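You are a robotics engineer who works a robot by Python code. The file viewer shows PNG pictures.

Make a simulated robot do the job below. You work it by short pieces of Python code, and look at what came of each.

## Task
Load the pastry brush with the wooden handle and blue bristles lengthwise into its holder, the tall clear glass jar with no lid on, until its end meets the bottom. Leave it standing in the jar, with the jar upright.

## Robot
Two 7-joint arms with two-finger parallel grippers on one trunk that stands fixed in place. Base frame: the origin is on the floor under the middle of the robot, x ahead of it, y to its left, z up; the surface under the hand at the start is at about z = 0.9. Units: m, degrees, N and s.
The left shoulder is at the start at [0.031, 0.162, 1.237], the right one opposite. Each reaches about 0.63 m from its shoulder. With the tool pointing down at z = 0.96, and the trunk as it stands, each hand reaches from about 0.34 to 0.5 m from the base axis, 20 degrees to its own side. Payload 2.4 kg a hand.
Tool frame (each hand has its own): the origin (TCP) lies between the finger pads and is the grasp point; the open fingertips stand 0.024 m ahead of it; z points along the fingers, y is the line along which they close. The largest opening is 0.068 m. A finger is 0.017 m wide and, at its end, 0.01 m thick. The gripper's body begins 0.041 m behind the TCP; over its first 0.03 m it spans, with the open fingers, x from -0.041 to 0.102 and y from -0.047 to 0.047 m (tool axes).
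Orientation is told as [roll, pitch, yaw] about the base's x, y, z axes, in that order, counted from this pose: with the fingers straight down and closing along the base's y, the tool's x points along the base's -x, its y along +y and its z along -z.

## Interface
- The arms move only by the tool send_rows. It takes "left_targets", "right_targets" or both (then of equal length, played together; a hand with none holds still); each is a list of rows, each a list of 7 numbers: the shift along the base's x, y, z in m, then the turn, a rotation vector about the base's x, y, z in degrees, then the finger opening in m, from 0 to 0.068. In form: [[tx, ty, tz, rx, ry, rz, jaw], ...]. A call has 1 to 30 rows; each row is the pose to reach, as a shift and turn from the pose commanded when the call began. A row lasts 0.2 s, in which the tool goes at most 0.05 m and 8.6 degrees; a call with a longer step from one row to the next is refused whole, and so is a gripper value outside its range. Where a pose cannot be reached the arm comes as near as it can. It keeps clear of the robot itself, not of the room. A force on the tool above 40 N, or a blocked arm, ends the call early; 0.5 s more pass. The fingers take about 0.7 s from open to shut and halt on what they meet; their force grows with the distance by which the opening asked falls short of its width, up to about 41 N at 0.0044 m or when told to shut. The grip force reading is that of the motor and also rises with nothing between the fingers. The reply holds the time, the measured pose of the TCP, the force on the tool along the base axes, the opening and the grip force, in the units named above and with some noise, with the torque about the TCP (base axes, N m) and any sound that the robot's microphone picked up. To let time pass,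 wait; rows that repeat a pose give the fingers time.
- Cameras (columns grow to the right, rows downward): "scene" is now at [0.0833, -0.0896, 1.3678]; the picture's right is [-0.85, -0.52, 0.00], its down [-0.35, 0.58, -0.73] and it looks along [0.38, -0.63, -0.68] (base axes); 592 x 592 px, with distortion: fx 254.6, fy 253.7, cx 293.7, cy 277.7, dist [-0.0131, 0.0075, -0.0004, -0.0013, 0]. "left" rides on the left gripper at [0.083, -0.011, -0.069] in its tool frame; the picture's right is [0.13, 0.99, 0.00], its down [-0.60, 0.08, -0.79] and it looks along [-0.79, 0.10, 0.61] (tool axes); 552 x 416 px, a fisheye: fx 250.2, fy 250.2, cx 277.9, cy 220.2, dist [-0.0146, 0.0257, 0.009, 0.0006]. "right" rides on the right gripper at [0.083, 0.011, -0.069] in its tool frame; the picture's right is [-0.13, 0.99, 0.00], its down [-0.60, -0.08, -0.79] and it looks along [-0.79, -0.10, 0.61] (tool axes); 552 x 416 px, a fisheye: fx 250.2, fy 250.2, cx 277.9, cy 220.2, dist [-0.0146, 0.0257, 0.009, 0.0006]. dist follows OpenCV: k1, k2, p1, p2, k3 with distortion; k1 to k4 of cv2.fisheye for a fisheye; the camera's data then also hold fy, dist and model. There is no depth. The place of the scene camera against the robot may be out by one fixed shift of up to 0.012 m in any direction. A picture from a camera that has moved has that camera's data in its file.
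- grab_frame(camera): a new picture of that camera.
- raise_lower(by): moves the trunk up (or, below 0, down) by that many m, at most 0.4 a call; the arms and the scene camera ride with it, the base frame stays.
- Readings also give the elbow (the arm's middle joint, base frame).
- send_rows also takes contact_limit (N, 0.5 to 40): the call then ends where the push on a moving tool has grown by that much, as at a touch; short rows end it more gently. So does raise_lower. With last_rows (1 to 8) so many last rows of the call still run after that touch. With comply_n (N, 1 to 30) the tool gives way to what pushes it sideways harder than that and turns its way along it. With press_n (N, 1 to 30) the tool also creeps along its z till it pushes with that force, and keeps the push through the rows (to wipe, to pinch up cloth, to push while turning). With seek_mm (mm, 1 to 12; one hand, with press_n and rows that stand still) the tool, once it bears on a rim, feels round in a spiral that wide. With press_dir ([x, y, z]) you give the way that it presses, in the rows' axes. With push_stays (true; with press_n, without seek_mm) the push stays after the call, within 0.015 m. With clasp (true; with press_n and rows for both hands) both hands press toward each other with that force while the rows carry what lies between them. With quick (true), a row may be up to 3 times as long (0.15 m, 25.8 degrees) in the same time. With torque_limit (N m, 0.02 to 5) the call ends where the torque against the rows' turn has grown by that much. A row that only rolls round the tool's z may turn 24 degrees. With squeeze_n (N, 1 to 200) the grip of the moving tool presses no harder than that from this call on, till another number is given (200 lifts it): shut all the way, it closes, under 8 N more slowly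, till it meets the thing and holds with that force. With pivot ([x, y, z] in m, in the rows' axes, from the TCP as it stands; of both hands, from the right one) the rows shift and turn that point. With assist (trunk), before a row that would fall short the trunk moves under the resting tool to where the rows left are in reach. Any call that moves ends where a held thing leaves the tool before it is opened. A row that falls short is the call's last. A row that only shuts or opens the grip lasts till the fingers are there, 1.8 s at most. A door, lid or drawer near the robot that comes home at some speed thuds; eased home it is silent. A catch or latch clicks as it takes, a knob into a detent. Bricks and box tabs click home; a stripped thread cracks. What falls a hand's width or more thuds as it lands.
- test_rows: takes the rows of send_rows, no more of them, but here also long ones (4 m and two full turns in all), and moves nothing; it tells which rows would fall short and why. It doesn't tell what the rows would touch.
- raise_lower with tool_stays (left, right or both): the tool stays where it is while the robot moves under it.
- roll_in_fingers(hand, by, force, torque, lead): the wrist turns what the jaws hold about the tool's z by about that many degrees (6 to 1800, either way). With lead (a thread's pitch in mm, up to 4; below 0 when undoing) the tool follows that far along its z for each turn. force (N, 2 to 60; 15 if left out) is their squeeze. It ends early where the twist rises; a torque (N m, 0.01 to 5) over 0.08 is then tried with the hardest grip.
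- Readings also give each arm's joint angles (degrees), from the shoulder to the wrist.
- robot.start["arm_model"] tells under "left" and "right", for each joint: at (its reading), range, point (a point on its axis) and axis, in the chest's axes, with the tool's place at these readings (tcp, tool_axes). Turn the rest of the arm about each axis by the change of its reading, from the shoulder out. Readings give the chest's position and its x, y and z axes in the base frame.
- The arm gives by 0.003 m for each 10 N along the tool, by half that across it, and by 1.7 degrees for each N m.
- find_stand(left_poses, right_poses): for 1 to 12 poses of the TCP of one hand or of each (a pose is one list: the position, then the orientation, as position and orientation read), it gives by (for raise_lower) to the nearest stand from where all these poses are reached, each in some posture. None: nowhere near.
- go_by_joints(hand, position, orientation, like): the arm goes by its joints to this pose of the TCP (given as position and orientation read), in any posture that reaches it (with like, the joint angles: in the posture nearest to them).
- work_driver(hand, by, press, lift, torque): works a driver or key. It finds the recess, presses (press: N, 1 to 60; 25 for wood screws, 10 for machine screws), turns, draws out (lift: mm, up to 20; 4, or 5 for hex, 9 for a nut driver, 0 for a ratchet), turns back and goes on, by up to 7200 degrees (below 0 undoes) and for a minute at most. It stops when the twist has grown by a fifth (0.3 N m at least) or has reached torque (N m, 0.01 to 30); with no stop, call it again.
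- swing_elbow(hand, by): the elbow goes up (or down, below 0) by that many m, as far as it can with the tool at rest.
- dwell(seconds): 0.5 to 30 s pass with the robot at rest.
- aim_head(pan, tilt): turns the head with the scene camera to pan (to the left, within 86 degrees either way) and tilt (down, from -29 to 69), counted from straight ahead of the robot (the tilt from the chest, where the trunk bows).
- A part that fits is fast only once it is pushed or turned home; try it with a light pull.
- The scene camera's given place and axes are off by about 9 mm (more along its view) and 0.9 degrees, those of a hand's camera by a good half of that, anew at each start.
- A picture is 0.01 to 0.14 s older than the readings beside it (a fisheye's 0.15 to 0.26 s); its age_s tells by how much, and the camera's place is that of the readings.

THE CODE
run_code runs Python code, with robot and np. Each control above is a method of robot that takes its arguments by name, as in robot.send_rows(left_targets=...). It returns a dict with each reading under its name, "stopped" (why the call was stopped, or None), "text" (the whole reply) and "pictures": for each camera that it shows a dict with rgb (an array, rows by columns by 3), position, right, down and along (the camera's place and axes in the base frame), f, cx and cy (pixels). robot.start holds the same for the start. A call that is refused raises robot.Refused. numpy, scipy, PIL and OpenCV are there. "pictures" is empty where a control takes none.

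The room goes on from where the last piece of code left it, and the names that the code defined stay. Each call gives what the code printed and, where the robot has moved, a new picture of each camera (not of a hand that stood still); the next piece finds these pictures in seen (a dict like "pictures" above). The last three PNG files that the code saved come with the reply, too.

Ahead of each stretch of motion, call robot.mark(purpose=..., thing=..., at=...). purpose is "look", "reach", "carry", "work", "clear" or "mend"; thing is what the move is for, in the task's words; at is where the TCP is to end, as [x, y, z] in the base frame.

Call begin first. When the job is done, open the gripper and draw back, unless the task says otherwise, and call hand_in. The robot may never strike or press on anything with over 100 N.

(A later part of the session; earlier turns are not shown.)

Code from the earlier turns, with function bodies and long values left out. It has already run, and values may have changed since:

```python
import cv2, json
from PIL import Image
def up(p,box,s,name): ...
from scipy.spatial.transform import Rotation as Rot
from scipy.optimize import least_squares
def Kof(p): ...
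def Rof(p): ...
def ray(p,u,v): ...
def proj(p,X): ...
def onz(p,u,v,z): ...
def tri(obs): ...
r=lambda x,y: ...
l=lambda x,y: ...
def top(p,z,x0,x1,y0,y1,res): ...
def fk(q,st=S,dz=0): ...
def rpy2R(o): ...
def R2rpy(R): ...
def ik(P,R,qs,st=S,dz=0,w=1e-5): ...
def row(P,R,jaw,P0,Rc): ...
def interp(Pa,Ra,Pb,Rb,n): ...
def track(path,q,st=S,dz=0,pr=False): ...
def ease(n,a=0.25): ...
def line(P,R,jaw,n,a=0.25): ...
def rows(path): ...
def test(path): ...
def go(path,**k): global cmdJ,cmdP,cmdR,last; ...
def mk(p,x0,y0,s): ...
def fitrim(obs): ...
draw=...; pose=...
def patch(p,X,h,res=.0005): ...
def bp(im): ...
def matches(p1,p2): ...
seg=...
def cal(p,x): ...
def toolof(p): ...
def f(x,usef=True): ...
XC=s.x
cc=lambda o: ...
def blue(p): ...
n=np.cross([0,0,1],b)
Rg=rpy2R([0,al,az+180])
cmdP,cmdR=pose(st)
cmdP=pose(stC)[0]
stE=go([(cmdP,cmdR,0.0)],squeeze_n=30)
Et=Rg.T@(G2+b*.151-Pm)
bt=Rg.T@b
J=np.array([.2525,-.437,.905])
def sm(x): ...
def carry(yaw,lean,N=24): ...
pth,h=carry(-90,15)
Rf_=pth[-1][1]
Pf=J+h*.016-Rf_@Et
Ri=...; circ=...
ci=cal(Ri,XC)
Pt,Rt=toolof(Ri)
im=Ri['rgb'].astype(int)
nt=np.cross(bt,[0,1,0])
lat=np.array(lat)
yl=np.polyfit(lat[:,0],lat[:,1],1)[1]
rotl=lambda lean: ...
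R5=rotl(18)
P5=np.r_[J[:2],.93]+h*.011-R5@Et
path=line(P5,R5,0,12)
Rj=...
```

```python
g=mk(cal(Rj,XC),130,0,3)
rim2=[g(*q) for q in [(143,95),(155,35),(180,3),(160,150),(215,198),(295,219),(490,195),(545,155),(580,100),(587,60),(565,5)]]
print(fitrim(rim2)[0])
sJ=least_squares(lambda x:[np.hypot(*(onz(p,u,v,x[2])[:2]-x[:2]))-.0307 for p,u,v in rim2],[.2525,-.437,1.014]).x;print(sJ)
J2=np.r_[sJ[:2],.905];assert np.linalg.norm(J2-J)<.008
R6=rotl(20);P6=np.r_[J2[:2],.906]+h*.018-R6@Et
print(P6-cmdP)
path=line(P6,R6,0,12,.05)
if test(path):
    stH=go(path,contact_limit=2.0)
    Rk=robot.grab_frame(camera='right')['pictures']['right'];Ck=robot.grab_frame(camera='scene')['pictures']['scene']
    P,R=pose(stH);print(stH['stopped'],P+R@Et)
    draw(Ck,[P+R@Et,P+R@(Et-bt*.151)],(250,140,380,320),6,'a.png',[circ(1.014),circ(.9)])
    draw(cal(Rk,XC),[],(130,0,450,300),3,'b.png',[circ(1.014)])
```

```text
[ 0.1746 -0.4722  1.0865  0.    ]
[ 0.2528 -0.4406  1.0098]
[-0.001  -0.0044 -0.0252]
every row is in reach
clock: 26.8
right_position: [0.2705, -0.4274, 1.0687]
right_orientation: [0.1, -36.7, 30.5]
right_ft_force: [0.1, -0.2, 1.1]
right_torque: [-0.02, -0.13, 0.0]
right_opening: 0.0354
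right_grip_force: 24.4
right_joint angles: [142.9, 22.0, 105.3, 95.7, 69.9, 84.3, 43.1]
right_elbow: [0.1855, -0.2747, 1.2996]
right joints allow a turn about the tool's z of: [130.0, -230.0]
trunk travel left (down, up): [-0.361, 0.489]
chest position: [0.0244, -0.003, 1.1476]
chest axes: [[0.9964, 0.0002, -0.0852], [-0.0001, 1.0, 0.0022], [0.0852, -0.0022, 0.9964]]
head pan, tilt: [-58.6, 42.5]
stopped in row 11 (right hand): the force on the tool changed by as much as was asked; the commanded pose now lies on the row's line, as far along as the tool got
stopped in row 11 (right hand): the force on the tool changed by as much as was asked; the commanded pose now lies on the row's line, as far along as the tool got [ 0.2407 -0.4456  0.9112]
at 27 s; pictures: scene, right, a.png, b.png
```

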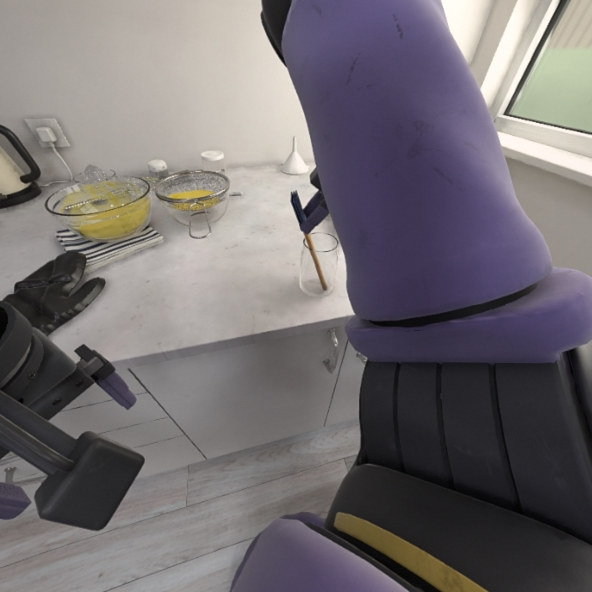

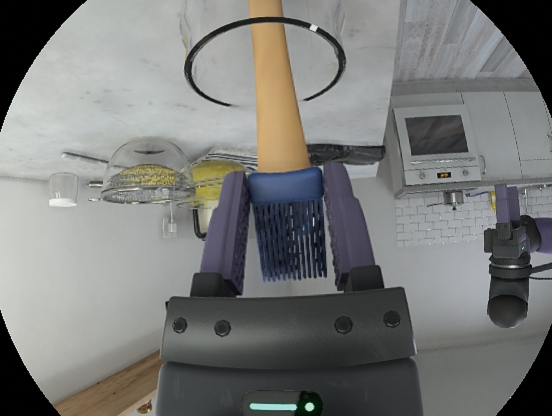

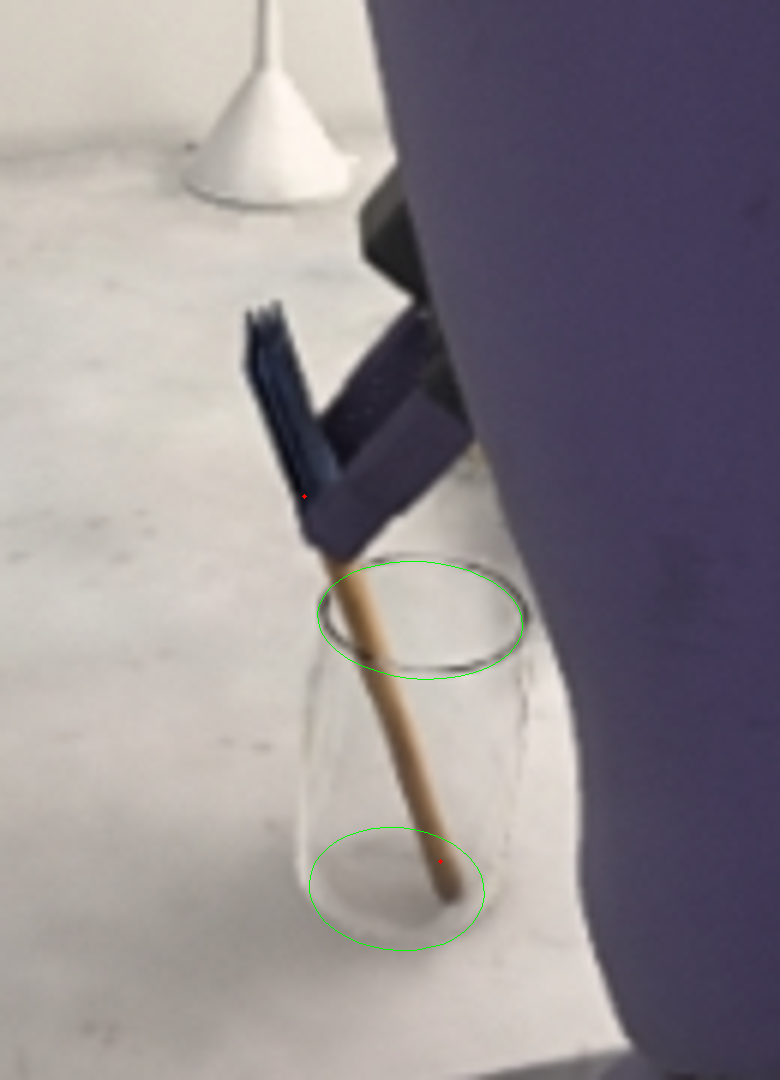

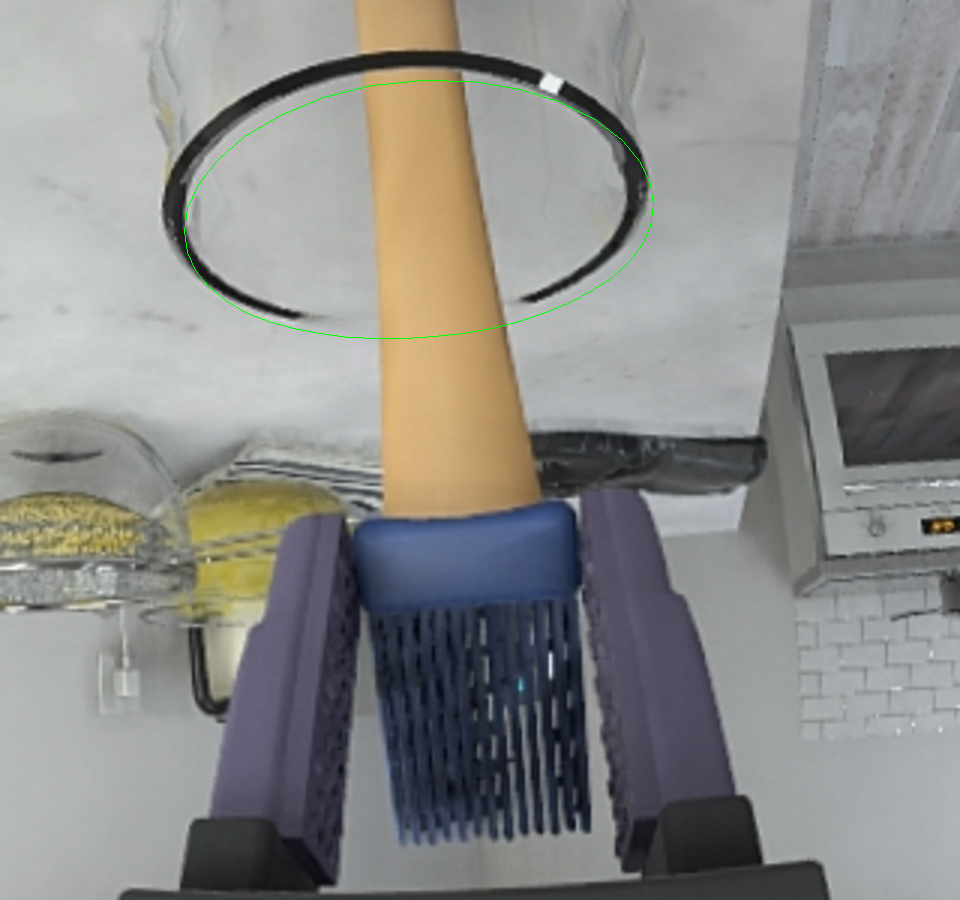

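```python
Pc=cmdP-cmdR[:,2]*.10+[0,0,.015]
path=[(cmdP,cmdR,.052)]+[(cmdP+(Pc-cmdP)*s,cmdR,min(.068,.052+.016*s*3)) for s in ease(8)]
if test(path):
    robot.mark(purpose='clear',thing='pastry brush',at=[float(x) for x in Pc])
    stI=go(path)
    Cl=robot.grab_frame(camera='scene')['pictures']['scene']
    print(robot.dwell(seconds=1.0)['text'].split('\n')[-1])
    Cm=robot.grab_frame(camera='scene')['pictures']['scene']
    Image.fromarray(np.hstack([cv2.resize(p['rgb'][150:320,260:370],None,fx=4,fy=4,interpolation=cv2.INTER_CUBIC) for p in (Ck,Cl,Cm)])).save('a.png')
```

```text
every row is in reach
clock: 29.4
right_position: [0.2172, -0.4582, 1.1647]
right_orientation: [0.4, -36.0, 30.3]
right_ft_force: [-0.4, 0.4, 0.1]
right_torque: [0.0, -0.02, -0.01]
right_opening: 0.0679
right_grip_force: 0.1
right_joint angles: [153.5, 24.4, 89.4, 79.9, 60.1, 101.2, 51.2]
right_elbow: [0.1442, -0.2849, 1.3249]
right joints allow a turn about the tool's z of: [110.0, -230.0]
trunk travel left (down, up): [-0.361, 0.489]
chest position: [0.0239, -0.0033, 1.1476]
chest axes: [[0.9964, 0.0002, -0.0848], [0.0, 1.0, 0.0026], [0.0848, -0.0025, 0.9964]]
head pan, tilt: [-58.6, 42.5]
head pan, tilt: [-58.6, 42.5]
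at 30 s; pictures: scene, right, a.png
```

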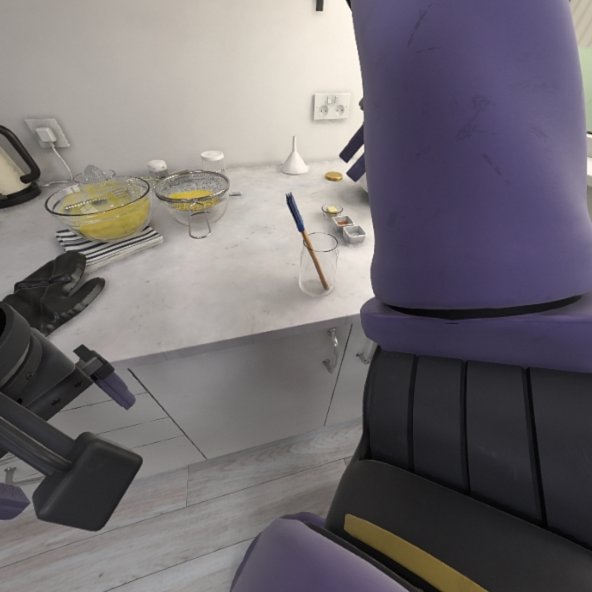

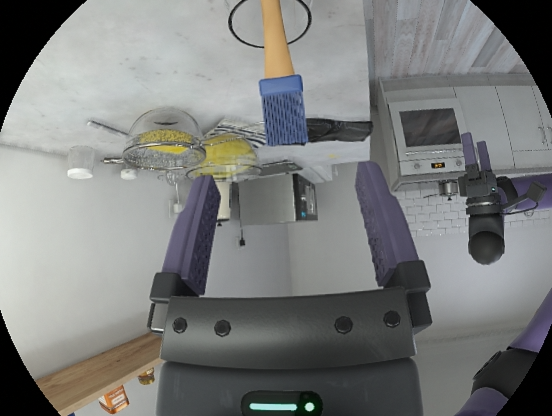

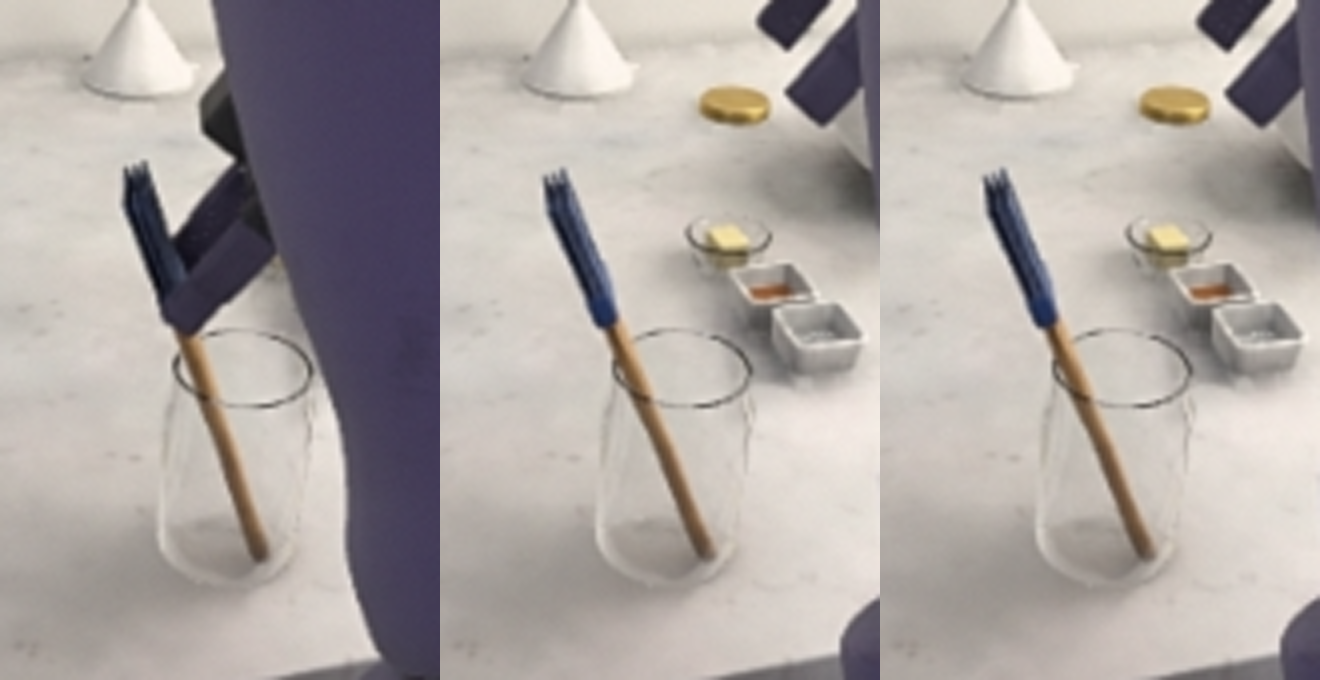

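Request:
hand_in()

```text
Handed in.
```

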